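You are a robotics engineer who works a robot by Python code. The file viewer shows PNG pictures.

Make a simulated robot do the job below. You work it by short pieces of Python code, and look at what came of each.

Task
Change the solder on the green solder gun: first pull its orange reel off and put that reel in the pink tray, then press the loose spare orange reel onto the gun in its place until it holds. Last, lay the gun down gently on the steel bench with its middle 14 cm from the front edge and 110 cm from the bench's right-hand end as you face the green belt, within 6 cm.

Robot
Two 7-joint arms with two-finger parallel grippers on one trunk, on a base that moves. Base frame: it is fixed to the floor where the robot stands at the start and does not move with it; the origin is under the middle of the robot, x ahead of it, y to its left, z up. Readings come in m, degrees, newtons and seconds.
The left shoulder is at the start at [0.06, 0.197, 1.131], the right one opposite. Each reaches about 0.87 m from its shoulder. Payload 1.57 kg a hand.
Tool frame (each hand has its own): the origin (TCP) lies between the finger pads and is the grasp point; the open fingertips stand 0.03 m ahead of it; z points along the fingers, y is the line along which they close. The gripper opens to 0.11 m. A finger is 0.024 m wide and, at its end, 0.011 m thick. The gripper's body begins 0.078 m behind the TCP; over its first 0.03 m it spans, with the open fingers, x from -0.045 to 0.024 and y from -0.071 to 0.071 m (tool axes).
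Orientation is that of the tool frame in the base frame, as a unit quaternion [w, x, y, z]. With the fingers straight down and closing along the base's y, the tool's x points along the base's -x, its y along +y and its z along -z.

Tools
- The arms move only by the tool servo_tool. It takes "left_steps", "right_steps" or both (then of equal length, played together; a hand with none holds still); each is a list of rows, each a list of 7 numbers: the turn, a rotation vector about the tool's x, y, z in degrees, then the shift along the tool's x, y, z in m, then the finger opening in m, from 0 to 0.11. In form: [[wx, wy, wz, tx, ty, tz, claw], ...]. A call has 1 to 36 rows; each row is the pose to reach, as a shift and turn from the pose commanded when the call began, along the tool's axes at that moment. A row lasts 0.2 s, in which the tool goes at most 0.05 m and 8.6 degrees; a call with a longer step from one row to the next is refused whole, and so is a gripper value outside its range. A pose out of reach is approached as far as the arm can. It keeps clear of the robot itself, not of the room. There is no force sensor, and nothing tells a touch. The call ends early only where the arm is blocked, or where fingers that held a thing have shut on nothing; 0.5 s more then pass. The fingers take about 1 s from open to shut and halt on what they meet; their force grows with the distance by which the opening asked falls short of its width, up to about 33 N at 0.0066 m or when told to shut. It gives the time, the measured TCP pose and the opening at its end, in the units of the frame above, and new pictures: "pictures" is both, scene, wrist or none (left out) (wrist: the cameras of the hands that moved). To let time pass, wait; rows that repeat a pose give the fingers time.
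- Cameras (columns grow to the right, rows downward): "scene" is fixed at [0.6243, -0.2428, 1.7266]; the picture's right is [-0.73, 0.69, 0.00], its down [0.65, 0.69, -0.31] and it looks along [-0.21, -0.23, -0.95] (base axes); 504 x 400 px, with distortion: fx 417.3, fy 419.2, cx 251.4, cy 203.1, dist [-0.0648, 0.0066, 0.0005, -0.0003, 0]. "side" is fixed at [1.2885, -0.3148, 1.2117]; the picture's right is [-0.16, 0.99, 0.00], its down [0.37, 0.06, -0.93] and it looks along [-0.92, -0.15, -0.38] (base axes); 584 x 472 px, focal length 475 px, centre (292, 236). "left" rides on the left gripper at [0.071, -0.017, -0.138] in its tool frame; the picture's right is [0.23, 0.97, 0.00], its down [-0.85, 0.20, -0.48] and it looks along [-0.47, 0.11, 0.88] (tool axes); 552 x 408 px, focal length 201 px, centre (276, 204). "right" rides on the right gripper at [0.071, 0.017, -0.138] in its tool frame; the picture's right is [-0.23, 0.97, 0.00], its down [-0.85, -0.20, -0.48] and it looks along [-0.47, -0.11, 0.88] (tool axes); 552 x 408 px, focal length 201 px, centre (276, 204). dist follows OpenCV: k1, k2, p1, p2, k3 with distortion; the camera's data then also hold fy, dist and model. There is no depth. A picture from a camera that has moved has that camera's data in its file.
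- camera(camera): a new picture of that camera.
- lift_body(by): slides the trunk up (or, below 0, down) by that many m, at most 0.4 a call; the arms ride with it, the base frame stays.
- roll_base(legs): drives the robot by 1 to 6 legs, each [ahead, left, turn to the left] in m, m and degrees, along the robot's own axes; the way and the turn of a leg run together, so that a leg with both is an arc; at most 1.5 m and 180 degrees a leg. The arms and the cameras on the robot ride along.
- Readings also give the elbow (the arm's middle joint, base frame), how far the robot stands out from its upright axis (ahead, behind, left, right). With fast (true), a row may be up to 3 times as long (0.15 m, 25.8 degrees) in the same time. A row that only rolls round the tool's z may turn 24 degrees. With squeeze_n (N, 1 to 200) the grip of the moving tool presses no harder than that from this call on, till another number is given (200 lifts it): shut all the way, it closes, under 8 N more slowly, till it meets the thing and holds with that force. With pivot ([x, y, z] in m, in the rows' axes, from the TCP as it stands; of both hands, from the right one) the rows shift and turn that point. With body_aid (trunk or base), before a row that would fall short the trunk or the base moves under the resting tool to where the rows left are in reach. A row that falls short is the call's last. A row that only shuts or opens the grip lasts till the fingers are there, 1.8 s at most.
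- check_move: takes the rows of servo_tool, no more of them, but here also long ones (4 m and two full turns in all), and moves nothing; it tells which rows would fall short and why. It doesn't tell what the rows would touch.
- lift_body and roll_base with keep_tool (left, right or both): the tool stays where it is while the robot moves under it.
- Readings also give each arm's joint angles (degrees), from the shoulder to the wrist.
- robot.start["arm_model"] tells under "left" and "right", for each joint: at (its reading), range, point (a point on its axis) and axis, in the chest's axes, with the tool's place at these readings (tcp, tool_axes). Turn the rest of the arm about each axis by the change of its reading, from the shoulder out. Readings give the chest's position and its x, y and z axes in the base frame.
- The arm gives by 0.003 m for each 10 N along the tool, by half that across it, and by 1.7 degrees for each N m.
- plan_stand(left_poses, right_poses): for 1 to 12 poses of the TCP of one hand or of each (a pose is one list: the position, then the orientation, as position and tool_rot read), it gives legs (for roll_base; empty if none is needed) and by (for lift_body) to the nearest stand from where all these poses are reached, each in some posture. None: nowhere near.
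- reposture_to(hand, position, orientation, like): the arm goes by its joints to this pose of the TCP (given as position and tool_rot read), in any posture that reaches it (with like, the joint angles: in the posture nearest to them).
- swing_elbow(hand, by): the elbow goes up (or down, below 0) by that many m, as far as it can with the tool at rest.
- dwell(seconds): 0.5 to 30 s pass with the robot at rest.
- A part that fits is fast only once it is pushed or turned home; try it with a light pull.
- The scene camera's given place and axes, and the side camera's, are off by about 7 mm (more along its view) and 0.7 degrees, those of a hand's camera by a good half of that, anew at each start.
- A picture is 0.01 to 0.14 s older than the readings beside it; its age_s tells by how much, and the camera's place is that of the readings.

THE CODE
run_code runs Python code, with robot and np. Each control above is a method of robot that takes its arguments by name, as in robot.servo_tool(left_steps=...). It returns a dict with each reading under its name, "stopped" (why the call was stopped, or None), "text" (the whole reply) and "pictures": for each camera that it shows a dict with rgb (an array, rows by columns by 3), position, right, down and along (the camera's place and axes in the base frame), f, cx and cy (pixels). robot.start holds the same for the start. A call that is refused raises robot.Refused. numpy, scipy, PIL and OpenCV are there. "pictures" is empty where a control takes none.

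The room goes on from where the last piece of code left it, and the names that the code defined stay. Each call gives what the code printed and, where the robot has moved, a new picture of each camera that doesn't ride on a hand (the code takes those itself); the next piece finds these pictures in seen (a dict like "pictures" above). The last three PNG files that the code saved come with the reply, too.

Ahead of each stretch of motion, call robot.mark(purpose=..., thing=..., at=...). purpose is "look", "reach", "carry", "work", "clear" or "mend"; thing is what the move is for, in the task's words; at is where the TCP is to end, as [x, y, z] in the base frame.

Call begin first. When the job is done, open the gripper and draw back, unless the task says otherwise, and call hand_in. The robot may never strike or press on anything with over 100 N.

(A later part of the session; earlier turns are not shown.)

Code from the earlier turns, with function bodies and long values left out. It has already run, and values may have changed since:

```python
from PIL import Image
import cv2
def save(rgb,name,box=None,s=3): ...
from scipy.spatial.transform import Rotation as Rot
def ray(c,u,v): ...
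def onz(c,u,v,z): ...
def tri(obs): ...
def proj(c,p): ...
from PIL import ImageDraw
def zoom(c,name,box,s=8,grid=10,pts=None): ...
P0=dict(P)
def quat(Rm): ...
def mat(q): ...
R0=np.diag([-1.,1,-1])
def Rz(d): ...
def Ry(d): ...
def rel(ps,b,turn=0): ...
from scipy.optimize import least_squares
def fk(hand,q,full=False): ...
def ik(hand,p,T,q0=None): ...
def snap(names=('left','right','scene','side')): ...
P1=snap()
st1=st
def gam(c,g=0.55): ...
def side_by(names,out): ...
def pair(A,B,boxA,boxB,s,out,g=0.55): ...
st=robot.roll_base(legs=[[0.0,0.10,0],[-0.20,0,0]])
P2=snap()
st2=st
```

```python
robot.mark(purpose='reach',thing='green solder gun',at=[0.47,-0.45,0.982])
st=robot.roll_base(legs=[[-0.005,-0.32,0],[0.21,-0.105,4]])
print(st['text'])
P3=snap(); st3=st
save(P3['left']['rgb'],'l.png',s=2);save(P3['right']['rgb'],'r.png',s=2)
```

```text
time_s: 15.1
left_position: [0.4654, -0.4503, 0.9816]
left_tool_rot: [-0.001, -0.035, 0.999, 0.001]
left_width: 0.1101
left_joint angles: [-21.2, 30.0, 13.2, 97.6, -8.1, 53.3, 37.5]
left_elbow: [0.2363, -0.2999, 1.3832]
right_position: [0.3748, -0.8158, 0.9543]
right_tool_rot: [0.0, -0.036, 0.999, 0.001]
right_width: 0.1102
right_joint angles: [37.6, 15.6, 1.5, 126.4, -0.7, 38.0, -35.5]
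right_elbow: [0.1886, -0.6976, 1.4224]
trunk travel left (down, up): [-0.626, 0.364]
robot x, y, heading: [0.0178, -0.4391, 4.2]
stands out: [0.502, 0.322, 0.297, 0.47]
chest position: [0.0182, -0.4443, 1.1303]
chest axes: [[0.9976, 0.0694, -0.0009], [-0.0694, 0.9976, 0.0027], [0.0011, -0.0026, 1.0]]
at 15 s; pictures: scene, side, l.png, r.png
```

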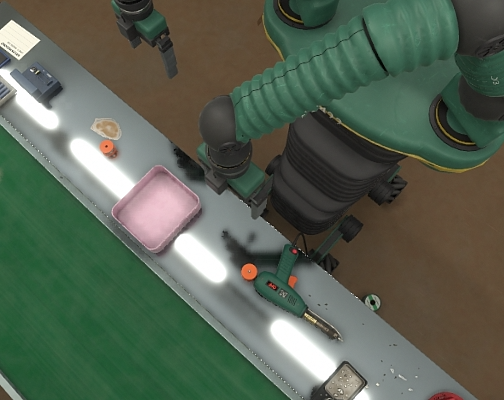

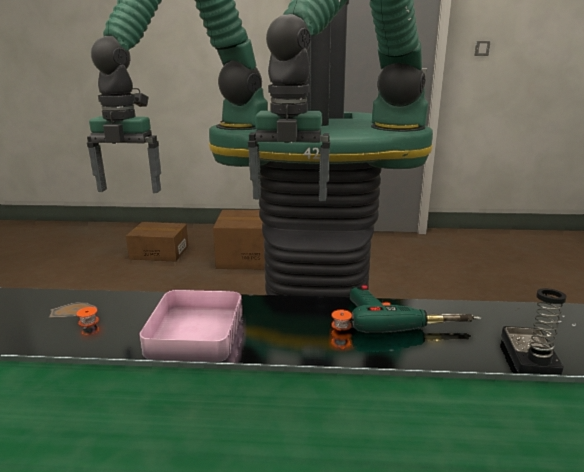

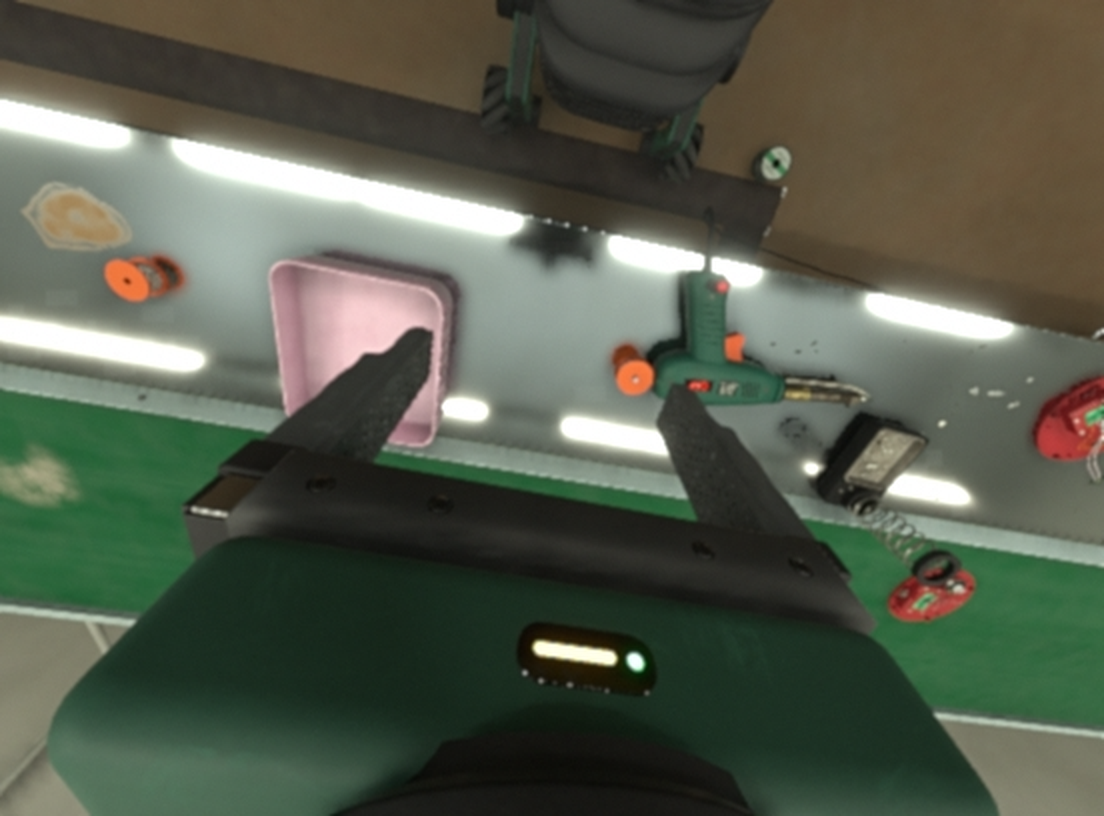

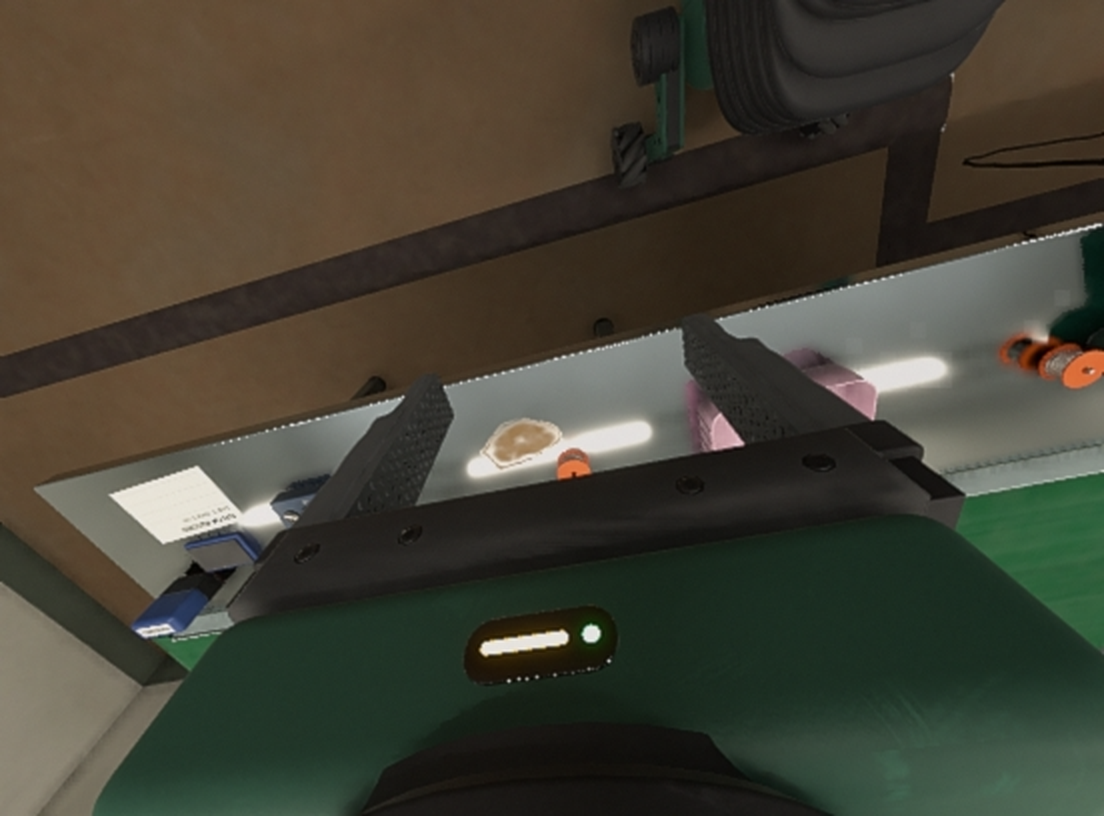

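```python
V={'S':P2['scene'],'D':P0['side']}
for i,Pn in enumerate((P0,P1,P2,P3)):
    V['L%d'%i]=Pn['left'];V['R%d'%i]=Pn['right']
OB={
'pin':{'S':(249,270.7),'D':(341.5,314),'L0':(105,148.3),'L1':(176,160),'L3':(317.5,189),'R3':(543,185)},
'led':{'S':(294,250.7),'D':(364,286.5),'L0':(118.3,87),'R0':(339,179.5),'L1':(198.5,103),'R1':(411,160),'L2':(142.5,196),'L3':(360,143)},
'spare':{'S':(106,145.8),'D':(86.3,311.2),'L3':(63.5,140.5),'R3':(287,237)},
'spool':{'S':(372.2,301.8),'R2':(367.3,100.7),'L2':(292.3,101.2),'L3':(387,81.5)},
'pap1':{'S':(11.1,19.3),'R2':(15,332.3),'R3':(54.5,247)},
'pap2':{'S':(40.3,40),'R1':(20,273),'R2':(43,322.5),'R3':(98.5,232.5)},
'pap3':{'S':(18.5,59.8),'R0':(12.5,301),'R1':(49,293),'R2':(67.5,337),'R3':(124,260)},
'tape1':{'L0':(283.5,88.5),'L1':(307.5,93),'R0':(352,93),'R1':(378,85),'L2':(279,129),'R2':(358.5,133),'R3':(443.5,73)},
'speck':{'S':(325.7,303.9),'L0':(210.3,123),'L1':(277,135),'L3':(407,172),'R0':(406,170.5),'R1':(475.5,152)},
}
def montage(items,name,h=8,s=14,cols=7,g=0.7):
    n=len(items);w=(2*h+1)*s;o=Image.new('RGB',(cols*(w+4),((n-1)//cols+1)*(w+4)))
    for k,(lab,c,(u,v)) in enumerate(items):
        iu,iv=int(round(u)),int(round(v))
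        im=Image.fromarray(gam(c,g)['rgb'].astype(np.uint8)).crop((iu-h,iv-h,iu+h+1,iv+h+1)).resize((w,w),Image.BICUBIC)
        d=ImageDraw.Draw(im);x=(u-iu+h+.5)*s;y=(v-iv+h+.5)*s
        d.line([(x-7,y),(x+7,y)],fill=(0,255,255));d.line([(x,y-7),(x,y+7)],fill=(0,255,255))
        d.text((2,2),'%s %.1f %.1f'%(lab,u,v),fill=(255,255,0))
        o.paste(im,((k%cols)*(w+4),(k//cols)*(w+4)))
    o.save(name)
it=[(f+' '+k,V[k],uv) for f in OB for k,uv in OB[f].items()]
montage(it[:24],'a.png',cols=6);montage(it[24:],'b.png',cols=6)
```

```text
at 15 s; pictures: a.png, b.png
```

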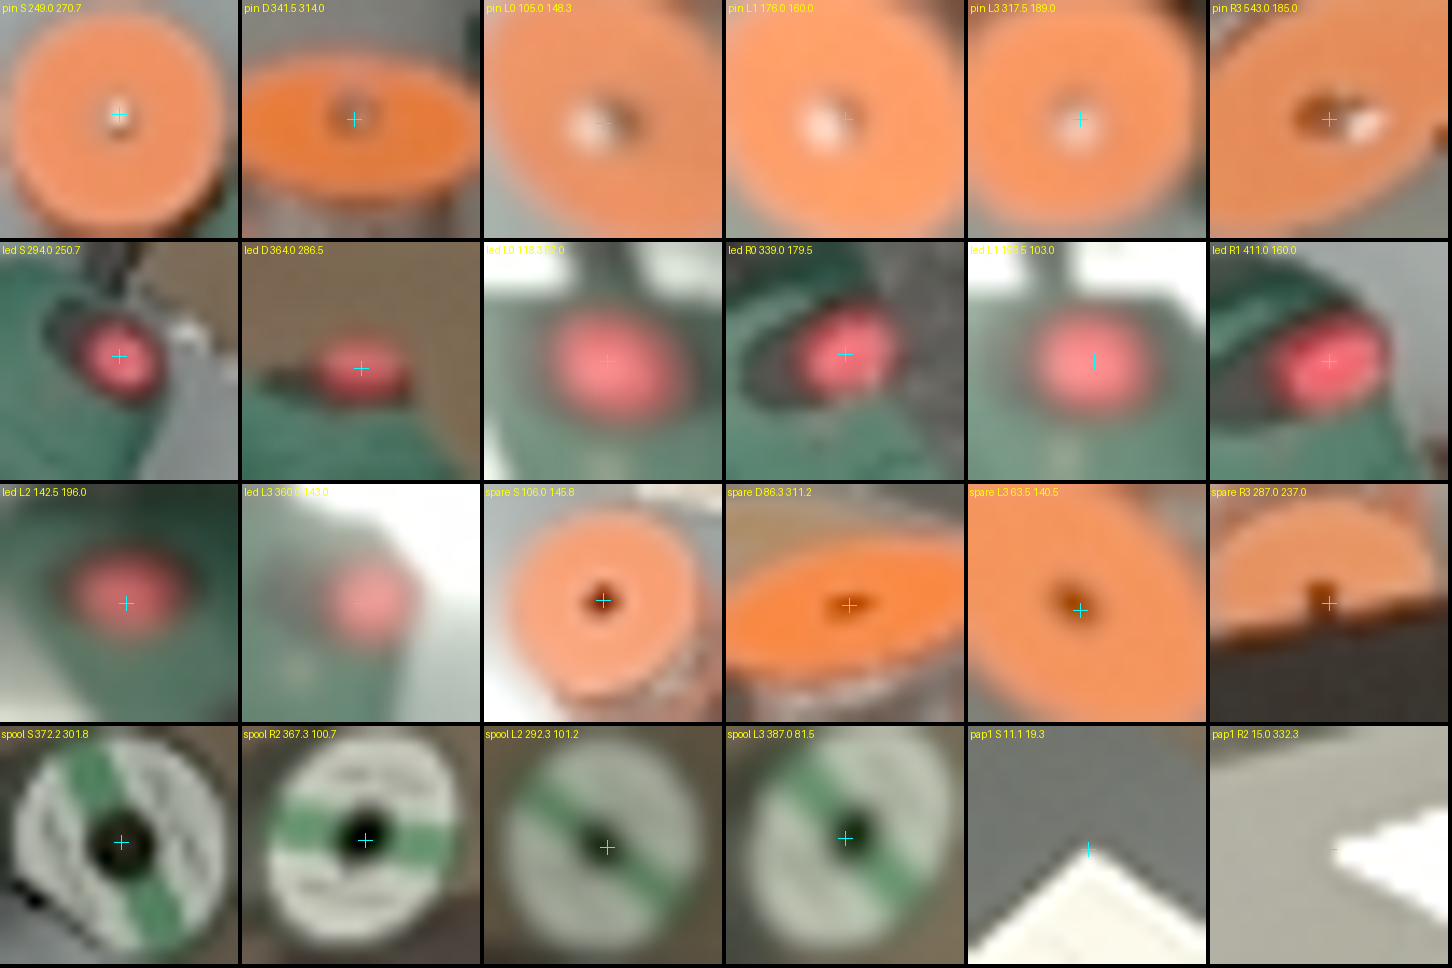

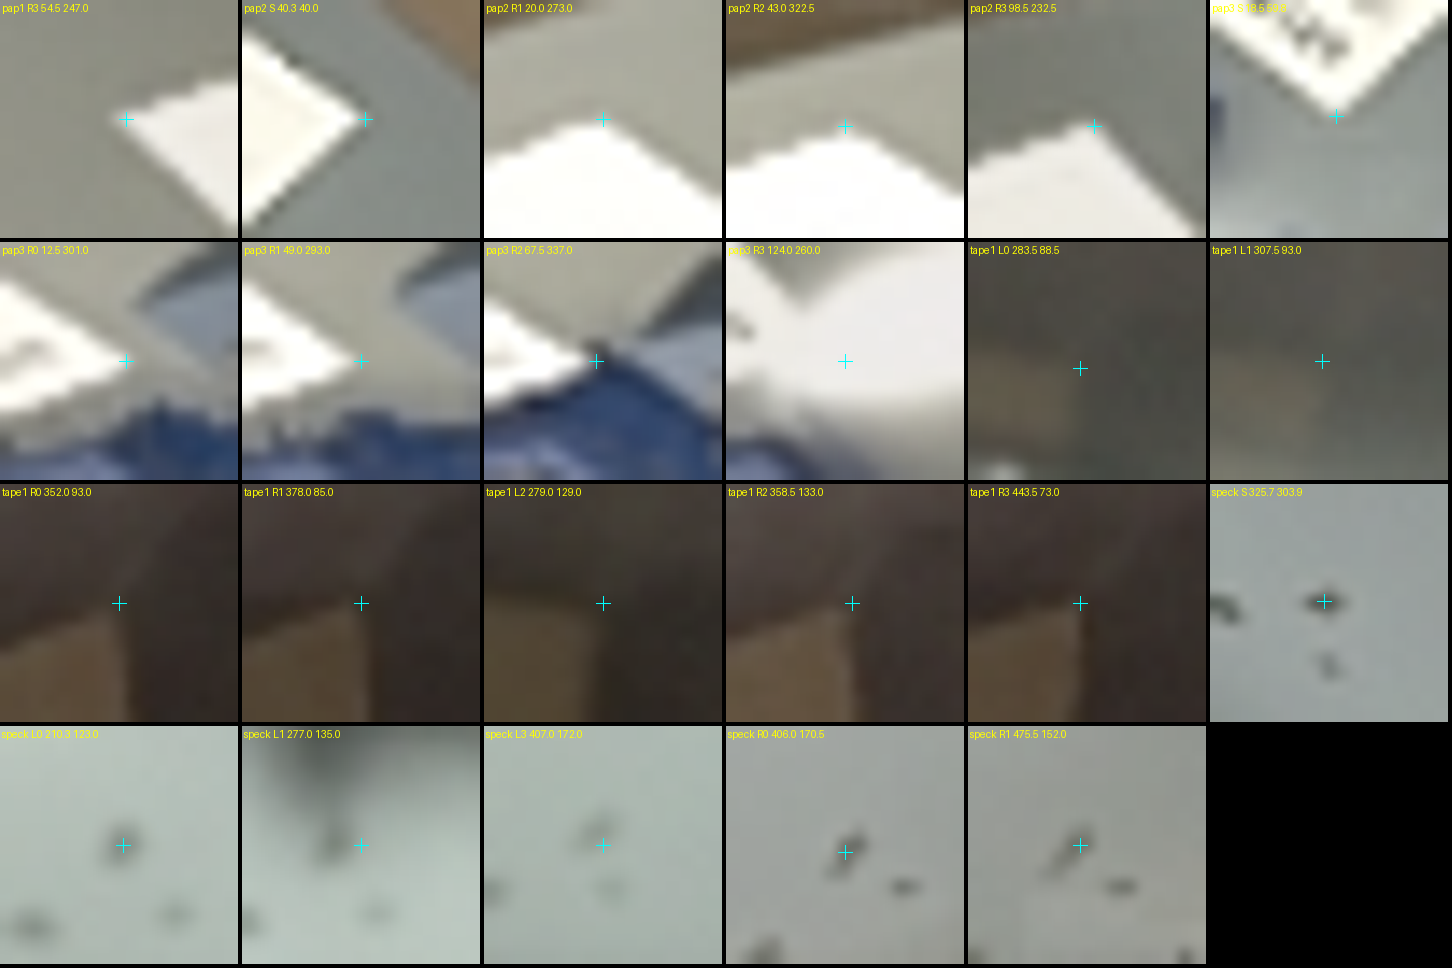

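```python
OB={
'reel':{'S':(248.8,271.1),'D':(341.5,314.6),'L0':(106,147.8),'L1':(175.4,159.8),'L3':(317,188.7),'R3':(542.3,184.8)},
'pintip':{'S':(249,270.6),'L0':(103.9,148.6),'L1':(174.5,160.7),'L3':(317.5,189.6),'R3':(545.6,185.3)},
'led':{'S':(294.2,250.8),'D':(364,286.4),'L0':(118.3,87.5),'R0':(339.1,179.6),'L1':(198.3,103.3),'R1':(411.5,160.4),'L2':(142.3,195.6),'L3':(360.6,142.8)},
'spare':{'S':(105.9,145.8),'D':(86.3,311.2),'L3':(63.1,140.0),'R3':(286.5,237)},
'spool':{'S':(372.2,302.0),'R2':(367.2,100.4),'L2':(292.1,101.1),'L3':(387.3,81.2)},
'pap1':{'S':(11.1,19.3),'R2':(15,332.5),'R3':(54.0,247)},
'pap2':{'S':(40.3,40),'R1':(19.7,273),'R2':(43,322.7),'R3':(98.5,232.4)},
'pap3':{'S':(18.5,59.8),'R0':(12.8,301.2),'R1':(48.8,293),'R2':(67.5,337)},
'tape1':{'L0':(283.4,88.2),'L1':(307.6,93.5),'R0':(351.8,93.3),'R1':(378,84.8),'L2':(278.8,129.3),'R2':(358.1,133),'R3':(443.6,72.9)},
'speck':{'S':(325.7,304),'L0':(210.2,123),'L1':(275.1,135.1),'L3':(406.7,171),'R0':(406.1,170.7),'R1':(475,152.4)},
'speck2':{'S':(326,308.5),'L0':(214,128),'L1':(278.1,139.9),'L3':(407.6,175.2),'R0':(410.3,173),'R1':(478.3,155)},
'corner':{'S':(3.5,0.2),'R3':(17.5,243.5)},
}
def corr(c,x,e=None):
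    B=np.array([c['right'],c['down'],c['along']]).T
    U,_,Vt=np.linalg.svd(B);B=U@Vt
    B2=B@Rot.from_rotvec(x[:3]).as_matrix();p=c['position']+B@x[3:6]
    if e is not None:
        B2=Rot.from_rotvec(e[:3]).as_matrix()@B2;p=p+e[3:]
    d=dict(c);d.update(position=p,right=B2[:,0],down=B2[:,1],along=B2[:,2]);return d
CI={'S':0,'D':1,'L':2,'R':3}
def ba(OB,V,known=()):
    names=list(OB);p0=np.array([tri([(V[k],*uv) for k,uv in OB[n].items()])[0] for n in names])
    hv=[k for k in V if k[0] in 'LR']
    sig=np.array([[0.009]*3+[.005,.005,.009]]*2+[[0.005]*3+[.003,.003,.004]]*2)
    def un(x):
        return x[:24].reshape(4,6),x[24:24+6*len(hv)].reshape(-1,6),x[24+6*len(hv):-1].reshape(-1,3),x[-1]
    def f(x,rep=False):
        cx,ee,pts,zb=un(x);C={k:corr(V[k],cx[CI[k[0]]],ee[hv.index(k)] if k in hv else None) for k in V};r=[]
        for n,p in zip(names,pts):
            rr={k:proj(C[k],p)-uv for k,uv in OB[n].items()}
            if rep: print(n,p,{k:tuple(map(float,v.round(1))) for k,v in rr.items()})
            r+=[v/0.3 for v in rr.values()]
            if n.startswith(('pap','speck','corner')): r.append([(p[2]-zb)/0.0005])
            if n.startswith('tape'): r.append([p[2]/0.001])
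        for k,p,uv,s in known:
            r.append((proj(C[k],p)-uv)/s)
            if rep: print('known',k,(proj(C[k],p)-uv).round(1))
        r.append((cx/sig).ravel());r.append((ee/np.array([0.001]*3+[0.0004]*3)).ravel())
        return np.concatenate(r)
    s=least_squares(f,np.r_[np.zeros(24+6*len(hv)),p0.ravel(),0.711],loss='soft_l1',f_scale=2,x_scale=0.001)
    f(s.x,True);cx,ee,pts,zb=un(s.x);sd=np.sqrt(np.diag(np.linalg.inv(s.jac.T@s.jac)))
    print(cx,'\nsd',sd[:24].reshape(4,6),'\nzb',zb,sd[-1],'cost',s.cost)
    return cx,dict(zip(names,pts)),zb
CX,PT,zb=ba(OB,V)
def tips(stt,hand):
    p=np.array(stt[hand+'_position']);T=mat(stt[hand+'_tool_rot']);w=stt[hand+'_width']
    return [p+T@np.array([0,s*(w/2+0.0055),0.03]) for s in(-1,1)]
it=[]
for i,(Pn,stt) in enumerate(((P0,robot.start),(P1,st1),(P2,st2),(P3,st3))):
    for hand in('left','right'):
        for p in tips(stt,hand): it.append(('%d %s'%(i,hand),Pn['side'],proj(corr(Pn['side'],CX[1]),p)))
montage(it,'a.png',cols=6)
```

```text
reel [ 0.5271 -0.3432  0.7521] {'S': (-0.1, -0.1), 'D': (-0.0, -0.0), 'L0': (-0.1, 0.3), 'L1': (0.2, -0.1), 'L3': (-0.0, -0.0), 'R3': (-0.0, -0.2)}
pintip [ 0.5268 -0.3431  0.757 ] {'S': (-0.1, 0.0), 'L0': (-0.0, 0.0), 'L1': (0.1, -0.4), 'L3': (0.0, -0.0), 'R3': (0.0, 0.2)}
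led [ 0.4189 -0.304   0.7569] {'S': (0.0, 0.1), 'D': (0.0, 0.0), 'L0': (-0.0, -0.1), 'R0': (0.2, 0.1), 'L1': (-0.2, -0.1), 'R1': (-0.4, 0.0), 'L2': (0.1, 0.0), 'L3': (0.3, 0.0)}
spare [ 0.5753 -0.8257  0.7442] {'S': (-0.0, -0.0), 'D': (-0.0, -0.0), 'L3': (-0.1, 0.2), 'R3': (0.1, -0.3)}
spool [0.1879 0.0053 0.0425] {'S': (-0.2, -0.1), 'R2': (-0.0, 0.1), 'L2': (0.2, -0.2), 'L3': (0.1, 0.2)}
pap1 [ 0.5338 -1.3758  0.7211] {'S': (-0.2, -0.1), 'R2': (0.0, -0.2), 'R3': (0.1, -0.1)}
pap2 [ 0.5115 -1.2478  0.7211] {'S': (-0.2, -0.2), 'R1': (-0.1, -0.2), 'R2': (0.5, 0.0), 'R3': (-0.0, -0.1)}
pap3 [ 0.5959 -1.2333  0.7207] {'S': (0.2, 0.2), 'R0': (-0.1, 0.3), 'R1': (0.2, 0.0), 'R2': (-0.6, 0.0)}
tape1 [ 0.3357 -0.0281 -0.0003] {'L0': (0.0, 0.0), 'L1': (0.2, -0.1), 'R0': (0.0, 0.1), 'R1': (0.1, -0.1), 'L2': (-0.4, 0.3), 'R2': (-0.2, 0.0), 'R3': (0.1, -0.1)}
speck [ 0.4459 -0.1673  0.721 ] {'S': (0.1, -0.1), 'L0': (0.1, -0.0), 'L1': (-0.2, 0.1), 'L3': (-0.2, 0.1), 'R0': (0.2, -0.1), 'R1': (-0.0, -0.1)}
speck2 [ 0.4531 -0.1595  0.7209] {'S': (0.1, 0.1), 'L0': (0.1, -0.1), 'L1': (-0.2, -0.1), 'L3': (-0.0, 0.0), 'R0': (-0.2, 0.1), 'R1': (0.2, 0.1)}
corner [ 0.5114 -1.4549  0.7208] {'S': (0.3, 0.2), 'R3': (-0.2, 0.3)}
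[[-0.0143  0.0047 -0.0031  0.0026  0.0028  0.0139]
 [ 0.0025  0.0018  0.0039  0.0005 -0.0015 -0.005 ]
 [ 0.001  -0.0015  0.0026  0.0005 -0.0007 -0.0072]
 [ 0.0051  0.     -0.0001 -0.0009  0.0042  0.0002]] 
sd [[0.0029 0.0022 0.0016 0.0026 0.0031 0.0029]
 [0.0048 0.0041 0.0026 0.0039 0.0041 0.0032]
 [0.0029 0.0016 0.0015 0.002  0.0021 0.0026]
 [0.0026 0.0014 0.0015 0.0021 0.0022 0.0026]] 
zb 0.7209130557568907 0.0023578971859622394 cost 29.41553892299352
at 15 s; pictures: a.png
```

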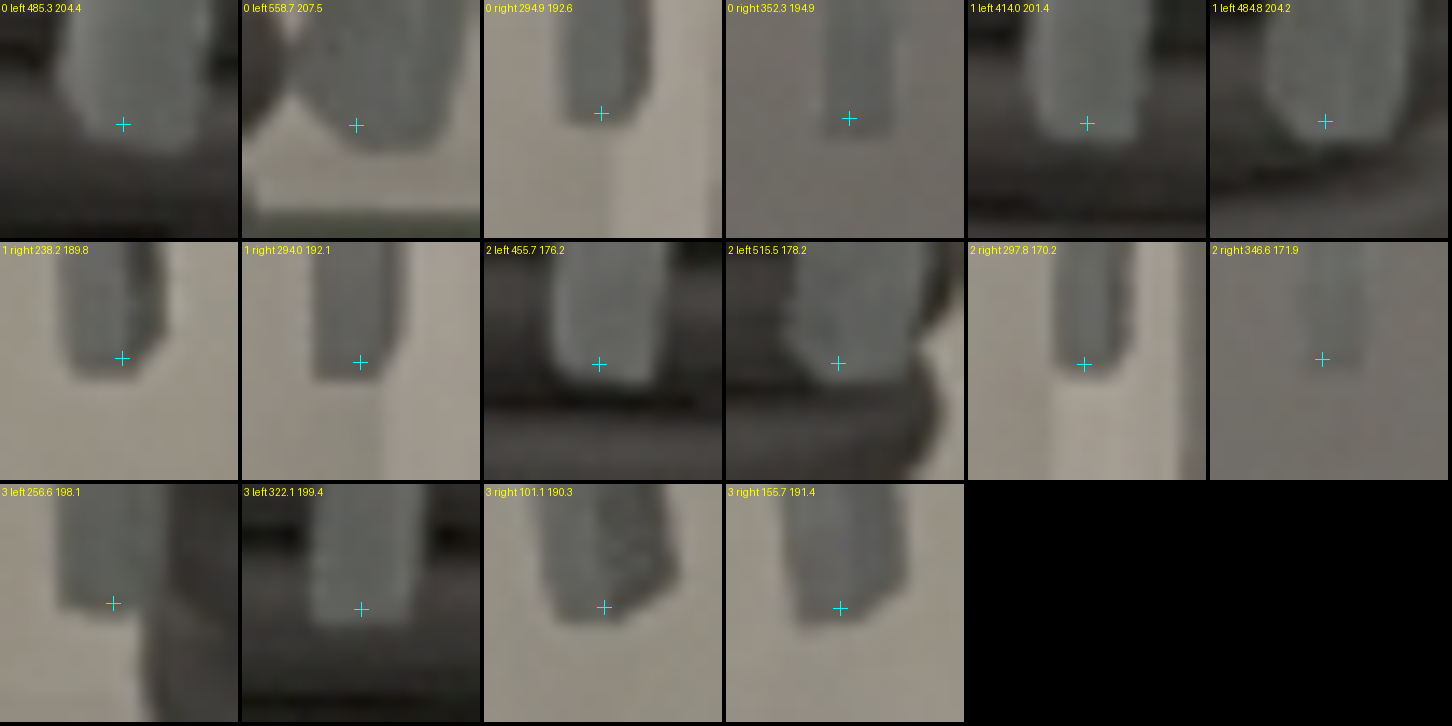

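```python
C={k:corr(V[k],CX[CI[k[0]]]) for k in V}
def projN(c,Pw):
    q=Pw-c['position'];z=q@c['along'];x=q@c['right']/z;y=q@c['down']/z
    f=c['f']; fy=c.get('fy',f)
    if 'dist' in c:
        k1,k2,p1,p2,k3=c['dist'];r2=x*x+y*y;g=1+k1*r2+k2*r2*r2+k3*r2**3
        x,y=x*g+2*p1*x*y+p2*(r2+2*x*x),y*g+p1*(r2+2*y*y)+2*p2*x*y
    return np.stack([c['cx']+f*x,c['cy']+fy*y],-1)
def ortho(c,name,xr,yr,z,res=0.0003,g=0.75,polys=()):
    # picture: right = +y, down = +x
    xs=np.arange(xr[0],xr[1],res);ys=np.arange(yr[0],yr[1],res)
    X,Y=np.meshgrid(xs,ys,indexing='ij');uv=projN(c,np.stack([X,Y,np.full_like(X,z)],-1)).astype(np.float32)
    im=Image.fromarray(cv2.remap(gam(c,g)['rgb'].astype(np.uint8),uv[...,0],uv[...,1],cv2.INTER_CUBIC));d=ImageDraw.Draw(im,'RGBA')
    for x in np.arange(np.ceil(xr[0]*50)/50,xr[1],0.02):
        r=(x-xr[0])/res;d.line([(0,r),(im.width,r)],fill=(255,255,0,60));d.text((2,r),'%.2f'%x,fill=(255,255,0))
    for y in np.arange(np.ceil(yr[0]*50)/50,yr[1],0.02):
        r=(y-yr[0])/res;d.line([(r,0),(r,im.height)],fill=(255,255,0,60));d.text((r,2),'%.2f'%y,fill=(255,255,0))
    for pl in polys: d.line([((p[1]-yr[0])/res,(p[0]-xr[0])/res) for p in list(pl)+[pl[0]]],fill=(0,255,255))
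    im.save(name)
E=np.array([onz(C['S'],u,v,zb) for u,v in [(128,105),(214,177),(272,226),(356,297),(10,5),(29.5,22)]]+[onz(C['L0'],u,v,zb) for u,v in [(90,68.5),(195,84.5),(255,93)]]+[onz(C['R0'],u,v,zb) for u,v in [(0,268),(96,239),(550,95)]])
k,b=np.polyfit(E[:,1],E[:,0],1);print(k,b,E[:,0]-k*E[:,1]-b)
eu=np.array([k,1,0])/np.hypot(k,1);en=np.array([eu[1],-eu[0],0])
cor=PT['corner'].copy();print(cor[0]-k*cor[1]-b);cor[0]=k*cor[1]+b
TARGET=cor+1.10*eu+0.14*en;print('target',TARGET,'end edge',(onz(C['R3'],74,296,zb)-cor)@eu)
ortho(C['S'],'a.png',(0.39,0.58),(-0.38,-0.07),0.741)
ortho(C['L1'],'b.png',(0.39,0.58),(-0.38,-0.07),0.741)
ortho(C['L3'],'c.png',(0.39,0.58),(-0.38,-0.07),0.741)
```

```text
-0.09629673045805648 0.3697798597955167 [ 0.0012  0.0001  0.0004  0.0008 -0.0001  0.0013 -0.0008 -0.     -0.0006
 -0.0028  0.0007 -0.0002]
0.00154540577043083
target [ 0.5438 -0.3466  0.7208] end edge -0.0035861761121816563
at 15 s; pictures: a.png, b.png, c.png
```

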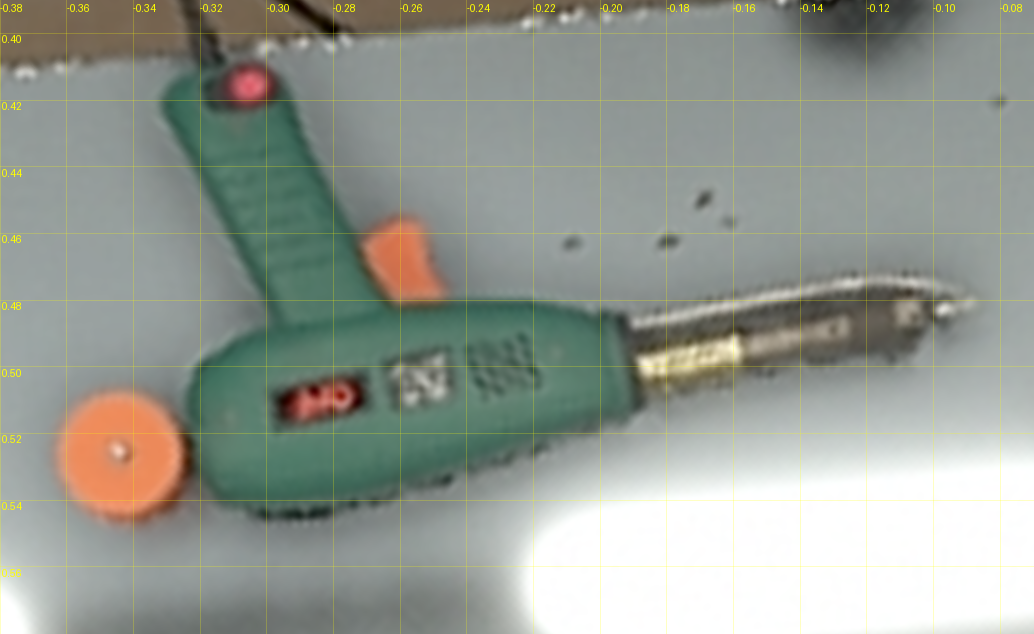

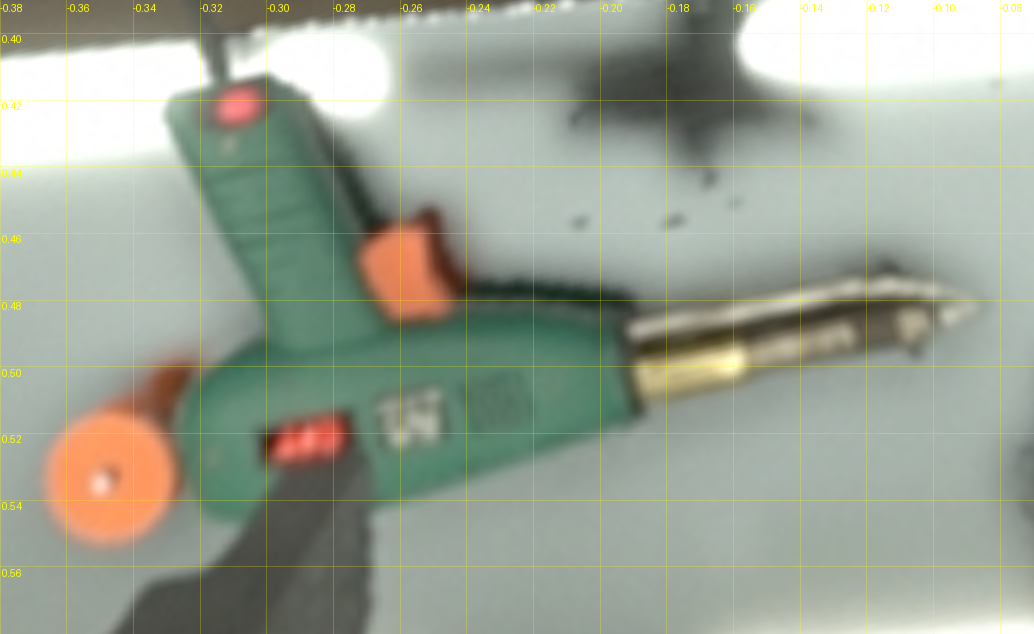

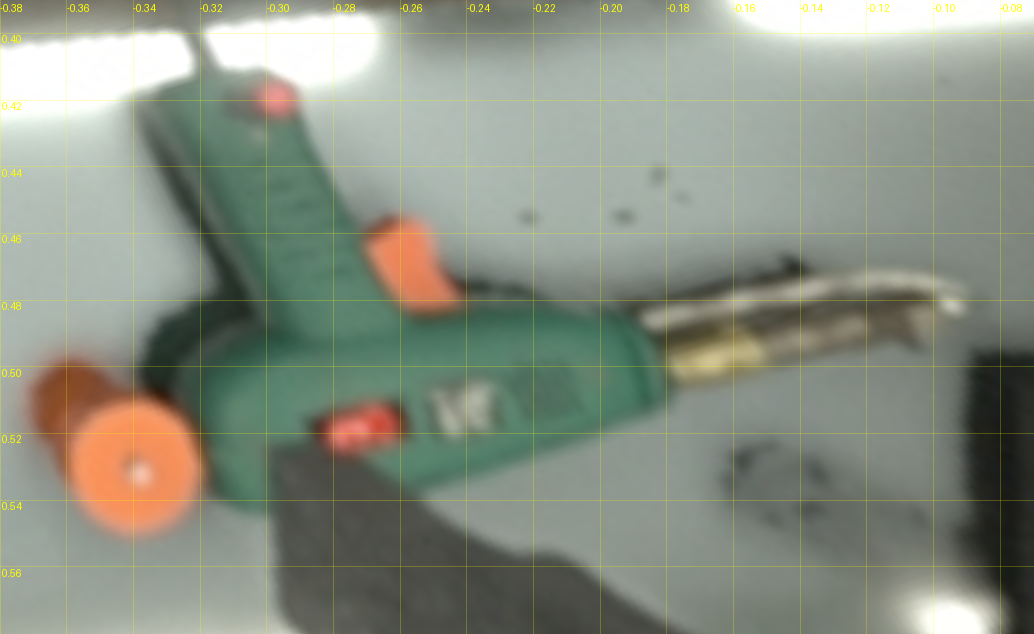

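```python
from scipy.spatial.transform import Slerp
from scipy.interpolate import BSpline
CMD={h:[np.array(st[h+'_position'],float),mat(st[h+'_tool_rot']),0.11] for h in('left','right')}
def ease(t): return 0.5-0.5*np.cos(np.pi*np.clip(t,0,1))
def bez(pts,n,t0=0,t1=1):
    pts=np.array(pts,float);m=len(pts);k=min(3,m-1)
    kn=np.r_[np.zeros(k),np.linspace(0,1,m-k+1),np.ones(k)];B=BSpline(kn,pts,k)
    u=np.linspace(0,1,400);c=B(u);s=np.r_[0,np.cumsum(np.linalg.norm(np.diff(c,axis=0),axis=1))]
    e=ease((np.arange(1,n+1)/n-t0)/(t1-t0))
    if s[-1]<1e-9: return np.repeat(pts[:1],n,0),e
    return B(np.interp(e*s[-1],s,u)),e
def path(hand,pts,n,Rm=None,w=None,t0=0,t1=1,rspan=(0,1)):
    p0,Ra,w0=CMD[hand];Rm=Ra if Rm is None else Rm;w=w0 if w is None else w
    ps,e=bez([p0]+[np.array(p,float) for p in pts],n,t0,t1)
    er=np.clip((e-rspan[0])/(rspan[1]-rspan[0]),0,1)
    Rs=Slerp([0,1],Rot.from_matrix([Ra,Rm]))(er).as_matrix()
    return [(p,Rr,w0+(w-w0)*ee) for p,Rr,ee in zip(ps,Rs,e)]
def rows(hand,poses):
    p0,Ra,_=CMD[hand]
    return [[float(x) for x in np.r_[Rot.from_matrix(Ra.T@Rr).as_rotvec(degrees=True),Ra.T@(p-p0),min(max(w,0),0.11)]] for p,Rr,w in poses]
def check(**k):
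    print(robot.check_move(**{h+'_steps':rows(h,v) for h,v in k.items()})['text'])
def go(left=None,right=None,**kw):
    global st
    k={h:v for h,v in(('left',left),('right',right)) if v is not None}
    st=robot.servo_tool(**{h+'_steps':rows(h,v) for h,v in k.items()},**kw)
    for h,v in k.items(): CMD[h]=[np.array(v[-1][0]),np.array(v[-1][1]),v[-1][2]]
    if st['stopped']: print('STOPPED',st['text'])
    for h in('left','right'):
        print(h,'pos',np.array(st[h+'_position']),'err mm',((np.array(st[h+'_position'])-CMD[h][0])*1000).round(1),'rot err',Rot.from_matrix(mat(st[h+'_tool_rot'])@CMD[h][1].T).as_rotvec(degrees=True).round(2),'w',st[h+'_width'])
    print('t',st['time_s'],'chest',st['chest position'])
    return st
RL=Rz(26.5)@Ry(-30)@R0;RR=Rz(10.5+90)@R0
GL=np.array([0.4374,-0.3038,0.756]);PIN=PT['reel'].copy()
preL=GL-0.065*RL[:,2]
preR=np.array([PIN[0]+0.004,PIN[1]-0.02,0.845])
pl=path('left',[GL-0.17*RL[:,2]+[0.03,0,0],preL],20,RL,0.062,t1=0.75)
pr=path('right',[[0.50,-0.55,0.96],[0.53,-0.39,0.92],preR],20,RR,0.056)
check(left=pl,right=pr)
check(left=pl+[(GL,RL,0.062),(GL,RL,0.034),(GL,RL,0.034),(GL,RL,0.034)],right=pr+[pr[-1],pr[-1],(np.r_[PIN[:2],0.80],RR,0.056),(np.r_[PIN[:2],0.757],RR,0.056)])
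```

```text
every row is in reach
every row is in reach
at 15 s; pictures: scene, side
```

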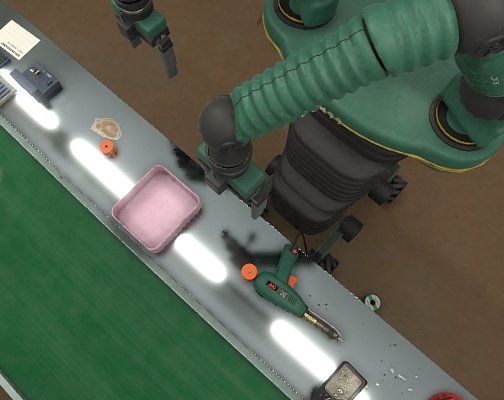

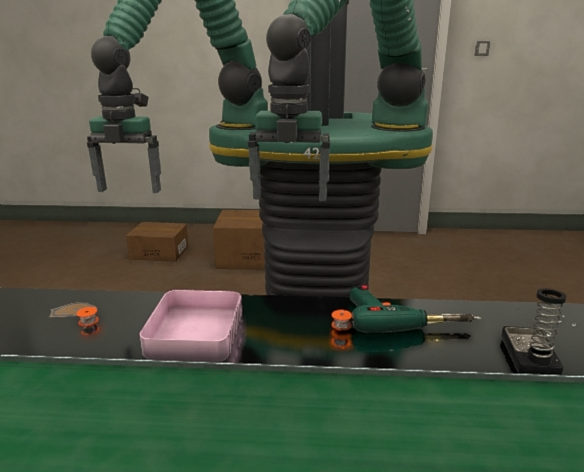

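```python
robot.mark(purpose='reach',thing='green solder gun and its orange reel',at=[float(x) for x in GL])
go(left=pl,right=pr)
P4=snap(); st4=st
save(P4['left']['rgb'],'l.png',s=2);save(P4['right']['rgb'],'r.png',s=2)
print(st['text'])
```

```text
left pos [ 0.4089 -0.3182  0.8119] err mm [ 0.6  0.1 -0.4] rot err [ 0.01 -0.13 -0.05] w 0.0622
right pos [ 0.5321 -0.3621  0.8452] err mm [1.  1.1 0.2] rot err [ 0.25 -0.06 -0.36] w 0.0572
t 21.4 chest [0.0189, -0.4426, 1.1301]
time_s: 21.4
left_position: [0.4089, -0.3182, 0.8119]
left_tool_rot: [0.253, -0.221, 0.94, 0.059]
left_width: 0.0622
left_joint angles: [-20.2, 43.9, 12.8, 138.0, -122.1, 38.1, 172.9]
left_elbow: [0.2899, -0.3162, 1.3292]
right_position: [0.5321, -0.3621, 0.8452]
right_tool_rot: [-0.002, 0.767, -0.642, -0.001]
right_width: 0.0572
right_joint angles: [-12.4, 57.0, 24.2, 80.6, -27.4, 48.2, -51.1]
right_elbow: [0.3538, -0.5381, 1.278]
left joints allow a turn about the tool's z of: [40.0, -60.0]
right joints allow a turn about the tool's z of: [110.0, -140.0]
trunk travel left (down, up): [-0.626, 0.364]
robot x, y, heading: [0.0177, -0.439, 4.2]
stands out: [0.578, 0.323, 0.297, 0.303]
chest position: [0.0189, -0.4426, 1.1301]
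chest axes: [[0.9976, 0.0693, -0.0019], [-0.0693, 0.9976, 0.0013], [0.002, -0.0011, 1.0]]
at 21 s; pictures: scene, side, l.png, r.png
```

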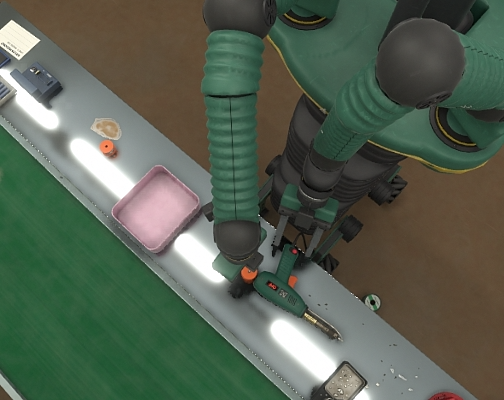

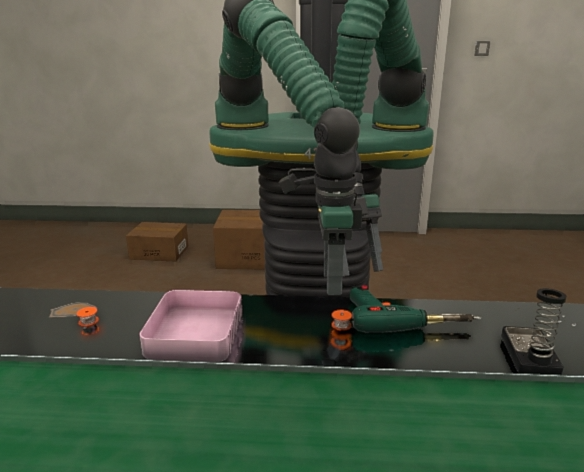

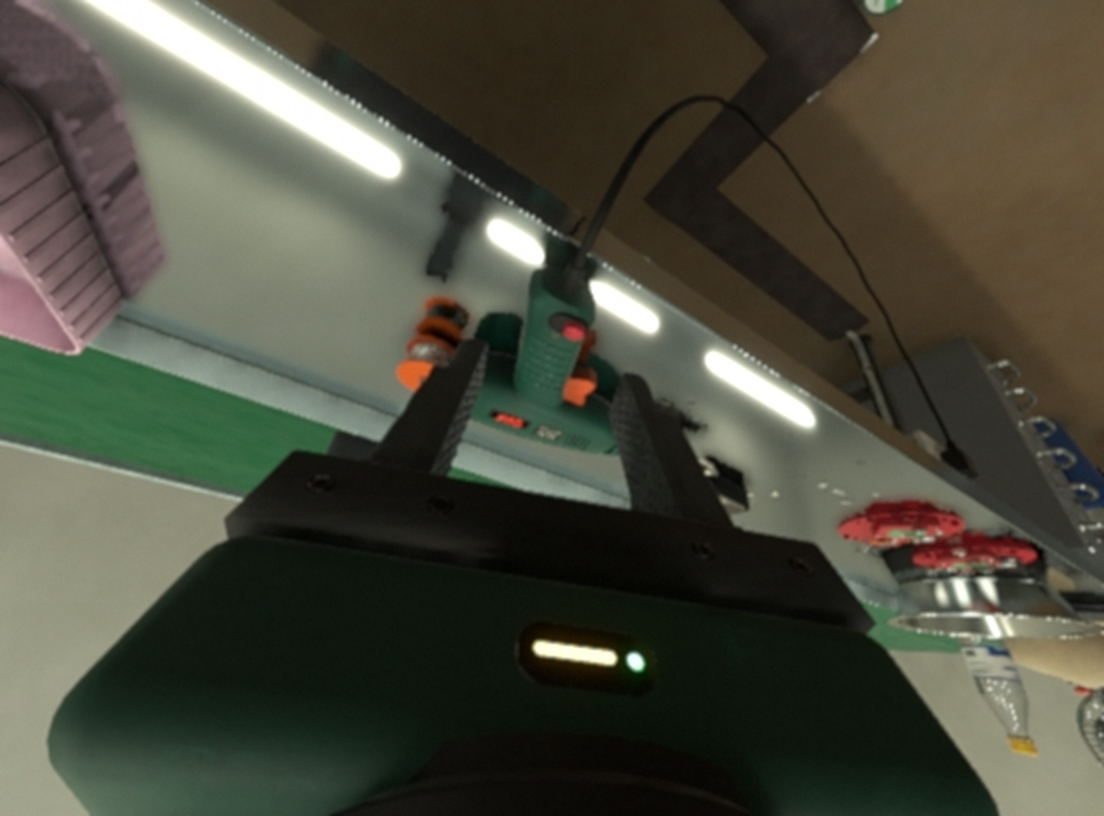

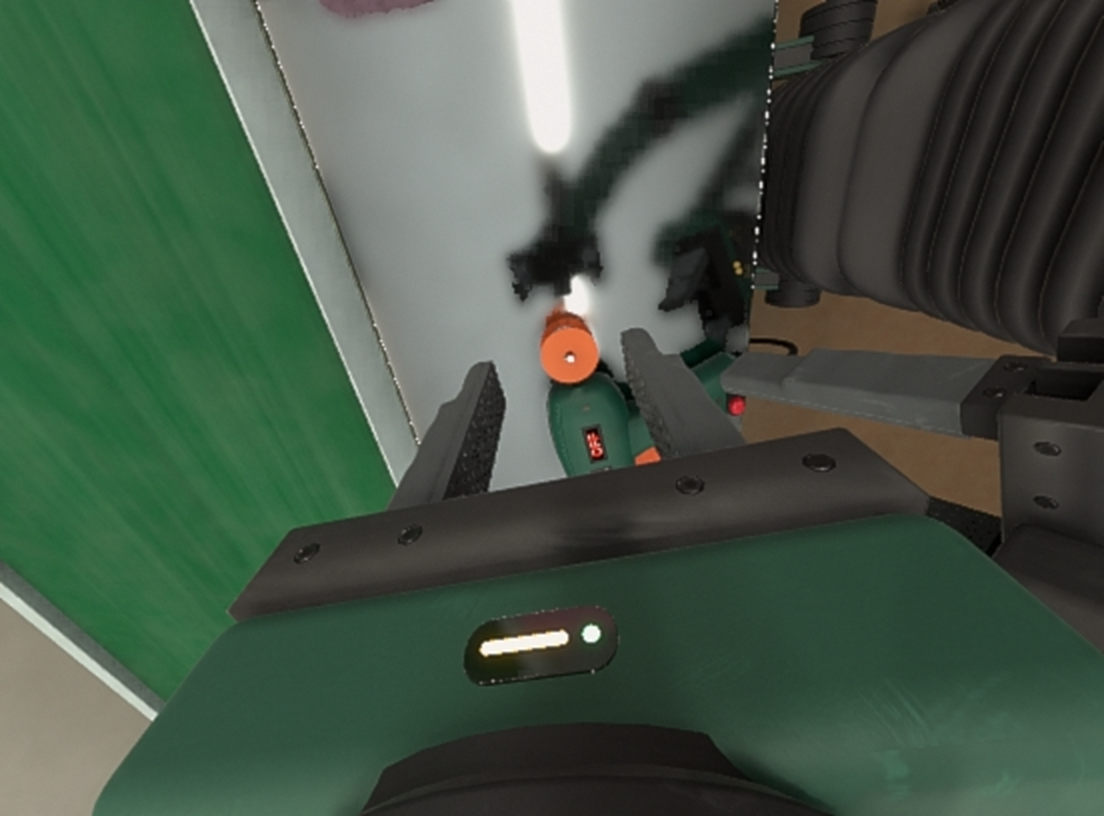

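```python
V['L4']=P4['left'];V['R4']=P4['right']
from scipy import ndimage as ndi
def redcen(c,u,v,h=7):
    a=np.asarray(c['rgb']).astype(float);iu,iv=int(round(u)),int(round(v));s=a[iv-h:iv+h+1,iu-h:iu+h+1]
    m=s[...,0]-s[...,1];m=np.clip((m-0.4*m.max())/(0.3*m.max()),0,1);y,x=ndi.center_of_mass(m);return (x+iu-h,y+iv-h)
def flange_edges(c,p,r=0.019,nrm=(0,0,1),span=2.5,N=72):
    # sub-pixel edge points of the bright top flange round the predicted circle
    a=np.asarray(c['rgb']).astype(float);th=np.linspace(0,2*np.pi,N,endpoint=False)
    cen=proj(c,p);ring=projN(c,np.array(p)+r*np.c_[np.cos(th),np.sin(th),0*th]);out=[]
    for q in ring:
        d=(q-cen);Lr=np.linalg.norm(d);d/=Lr;t=np.arange(-span-1,span+1.01,0.1);xy=q+t[:,None]*d
        pr=np.stack([ndi.map_coordinates(a[...,k],[xy[:,1],xy[:,0]],order=1) for k in range(3)],1)
        ref=np.array([ndi.map_coordinates(a[...,k],[[cen[1]+d[1]*Lr*.6],[cen[0]+d[0]*Lr*.6]],order=1)[0] for k in range(3)])
        ds=np.linalg.norm(pr-ref,axis=1);g=ndi.gaussian_filter1d(ds,5,order=1);g[:8]=0;g[-8:]=0
        pk=[i for i in range(8,len(g)-8) if g[i]>=g[i-1] and g[i]>g[i+1] and g[i]>1.6]
        if pk: out.append(xy[pk[0]])
    return np.array(out)
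def fit_flange(c,p,r=0.019,it=2,span=2.5):
    p=np.array(p,float)
    for _ in range(it):
        e=flange_edges(c,p,r,span=span);W=np.array([onz(c,u,v,p[2]) for u,v in e])
        s=least_squares(lambda x:(np.linalg.norm(W[:,:2]-x[:2],axis=1)-x[2])*1000,[p[0],p[1],r],loss='cauchy',f_scale=0.25,x_scale=.001)
        p[:2]=s.x[:2];r=s.x[2]
    good=np.abs(s.fun)<0.5
    return p,r,e[good]
for k in('R4','L3','L1','L0','S','R3'):
    c=corr(V[k],CX[CI[k[0]]]);p,r,e=fit_flange(c,PT['reel'],it=3);print(k,p,round(r,4),len(e),proj(c,p),OB['reel'].get(k))
    if k=='R4': OB['reel'][k]=tuple(proj(c,p))
OB['led']['L4']=redcen(V['L4'],286,165);OB['led']['R4']=redcen(V['R4'],368,202)
OB['pintip']['R4']=(284.6,178.6);OB['tape1']['L4']=(383,27.5)
montage([(n,V[k],OB[n][k]) for n,k in(('led','L4'),('led','R4'),('pintip','R4'),('reel','R4'),('tape1','L4'))],'a.png',cols=5)
CX,PT,zb=ba(OB,V)
FL=GL+[0.05,-0.105,0]
check(left=[(GL,RL,0.06),(GL+[0,0,0.03],RL,0.06),(FL+[0,0,0.03],RL,0.06),(FL,RL,0.06),(FL-0.12*RL[:,2],RL,0.06)],right=[(np.array([0.53,-0.6,0.86]),RR,0.056)]+[(np.array([0.45,-0.7,0.9]),RR,0.056)]*4)
```

```text
R4 [ 0.5223 -0.3419  0.7521] 0.0181 57 [284.396  177.6668] None
L3 [ 0.5258 -0.3434  0.7521] 0.019 61 [317.1657 188.5223] (317, 188.7)
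L1 [ 0.5289 -0.3426  0.7521] 0.0188 56 [175.8275 159.9678] (175.4, 159.8)
L0 [ 0.5268 -0.3424  0.7521] 0.0178 53 [106.3742 148.2052] (106, 147.8)
S [ 0.5272 -0.3429  0.7521] 0.0183 70 [248.7784 271.1368] (248.8, 271.1)
R3 [ 0.527  -0.3425  0.7521] 0.0189 43 [542.8467 184.3175] (542.3, 184.8)
reel [ 0.5249 -0.3444  0.7503] {'S': (0.0, -0.1), 'D': (0.0, -0.1), 'L0': (-0.1, 0.3), 'L1': (0.3, -0.1), 'L3': (0.2, -0.0), 'R3': (0.0, -0.2), 'R4': (-0.2, -0.2)}
pintip [ 0.5247 -0.3444  0.7552] {'S': (-0.1, -0.0), 'L0': (-0.1, 0.0), 'L1': (0.0, -0.4), 'L3': (0.1, -0.1), 'R3': (-0.1, 0.2), 'R4': (-0.1, 0.2)}
led [ 0.4169 -0.3053  0.7546] {'S': (-0.0, 0.1), 'D': (0.0, 0.1), 'L0': (0.1, -0.1), 'R0': (0.2, 0.1), 'L1': (-0.1, -0.1), 'R1': (-0.5, 0.0), 'L2': (0.2, 0.0), 'L3': (0.2, -0.1), 'L4': (-0.2, 0.2), 'R4': (0.2, 0.1)}
spare [ 0.5729 -0.8276  0.7418] {'S': (-0.1, 0.0), 'D': (-0.0, -0.0), 'L3': (-0.1, 0.2), 'R3': (0.1, -0.4)}
spool [0.1851 0.0042 0.0427] {'S': (-0.1, -0.1), 'R2': (0.1, -0.0), 'L2': (0.0, -0.2), 'L3': (0.1, 0.2)}
pap1 [ 0.5306 -1.3777  0.7193] {'S': (-0.2, -0.1), 'R2': (-0.0, -0.2), 'R3': (0.1, -0.1)}
pap2 [ 0.5084 -1.2497  0.7193] {'S': (-0.2, -0.3), 'R1': (-0.1, -0.1), 'R2': (0.5, 0.1), 'R3': (-0.0, -0.1)}
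pap3 [ 0.5929 -1.2352  0.7188] {'S': (0.2, 0.2), 'R0': (-0.1, 0.3), 'R1': (0.3, 0.0), 'R2': (-0.5, 0.0)}
tape1 [ 0.3336 -0.0292 -0.0007] {'L0': (-0.1, 0.1), 'L1': (0.0, 0.0), 'R0': (0.0, 0.1), 'R1': (0.2, -0.1), 'L2': (-0.6, 0.4), 'R2': (-0.2, 0.1), 'R3': (0.2, 0.0), 'L4': (0.4, -0.1)}
speck [ 0.444  -0.1685  0.7192] {'S': (0.1, -0.1), 'L0': (0.1, -0.0), 'L1': (-0.2, 0.1), 'L3': (-0.2, 0.1), 'R0': (0.2, -0.1), 'R1': (-0.1, -0.1)}
speck2 [ 0.4512 -0.1607  0.7191] {'S': (0.1, 0.1), 'L0': (0.2, -0.1), 'L1': (-0.2, -0.1), 'L3': (-0.0, -0.0), 'R0': (-0.2, 0.2), 'R1': (0.1, 0.1)}
corner [ 0.5082 -1.4568  0.7189] {'S': (0.3, 0.3), 'R3': (-0.2, 0.3)}
[[-0.0128  0.0063 -0.0026  0.0018  0.0024  0.0157]
 [ 0.0006  0.0005  0.0038  0.0007 -0.0023 -0.0023]
 [ 0.0026 -0.0006  0.0044 -0.0008 -0.0027 -0.0066]
 [ 0.0052  0.0004  0.0008 -0.0034  0.0017  0.0002]] 
sd [[0.0026 0.002  0.0015 0.002  0.0026 0.0023]
 [0.0045 0.0039 0.0026 0.0038 0.0041 0.0026]
 [0.0022 0.0013 0.0013 0.0007 0.0013 0.0013]
 [0.0022 0.0014 0.0014 0.0007 0.0011 0.0015]] 
zb 0.7191104027818221 0.0014666087158422333 cost 36.81662162163698
every row is in reach
at 21 s; pictures: scene, side, a.png
```

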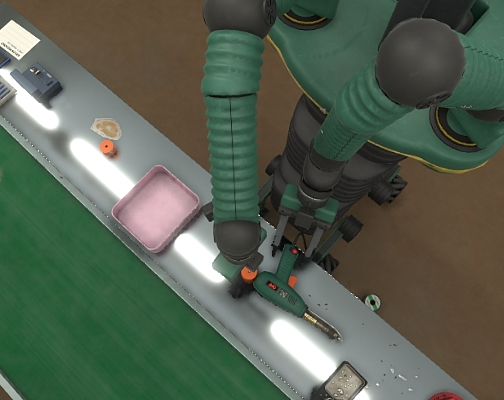

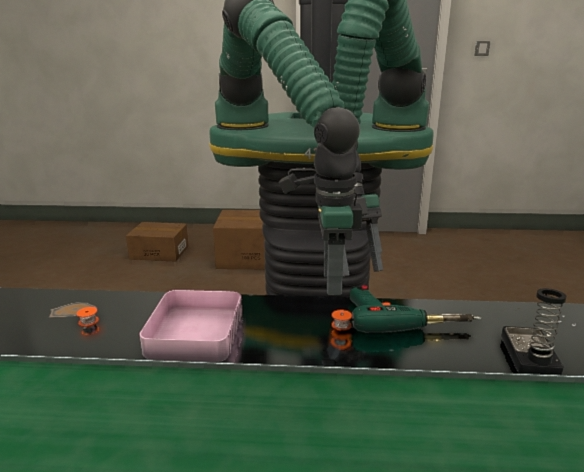

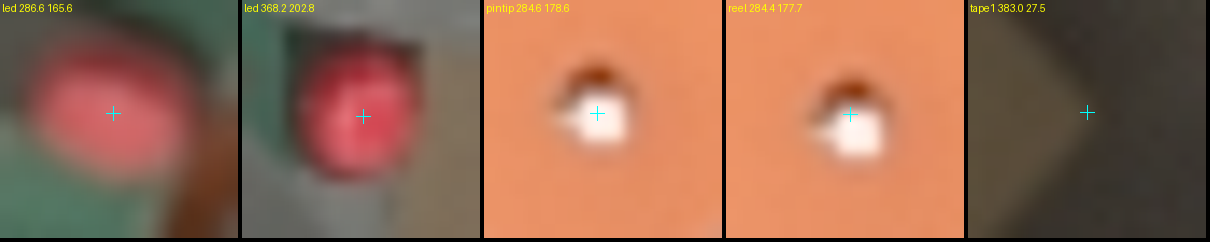

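```python
GL=np.array([0.4350,-0.3052,0.7548]);PIN=PT['reel'].copy()
robot.mark(purpose='reach',thing='green solder gun (handle)',at=[float(x) for x in GL])
pl=path('left',[GL],6,RL,0.052);pl+=[(GL,RL,0.0)]
pr=path('right',[[PIN[0]-0.0005,PIN[1]-0.001,0.825],[PIN[0]-0.0005,PIN[1]-0.001,0.80]],6,RR,0.056);pr+=[pr[-1]]
go(left=pl,right=pr)
P5=snap(); st5=st
zoom(P5['left'],'l.png',(150,90,400,280),5,grid=20);zoom(P5['right'],'r.png',(190,100,420,260),5,grid=20);zoom(P5['side'],'d.png',(290,220,500,360),6,grid=20)
print(st['left_joint angles'])
```

```text
left pos [ 0.4344 -0.304   0.7559] err mm [-0.6  1.2  1.1] rot err [-0.16 -0.05  0.03] w 0.0383
right pos [ 0.5257 -0.3445  0.802 ] err mm [1.3 0.9 2. ] rot err [ 0.23  0.1  -0.36] w 0.0572
t 23.7 chest [0.019, -0.4424, 1.1299]
[-7.9, 58.1, 19.5, 129.4, -129.2, 46.1, 168.8]
at 24 s; pictures: scene, side, l.png, r.png, d.png
```

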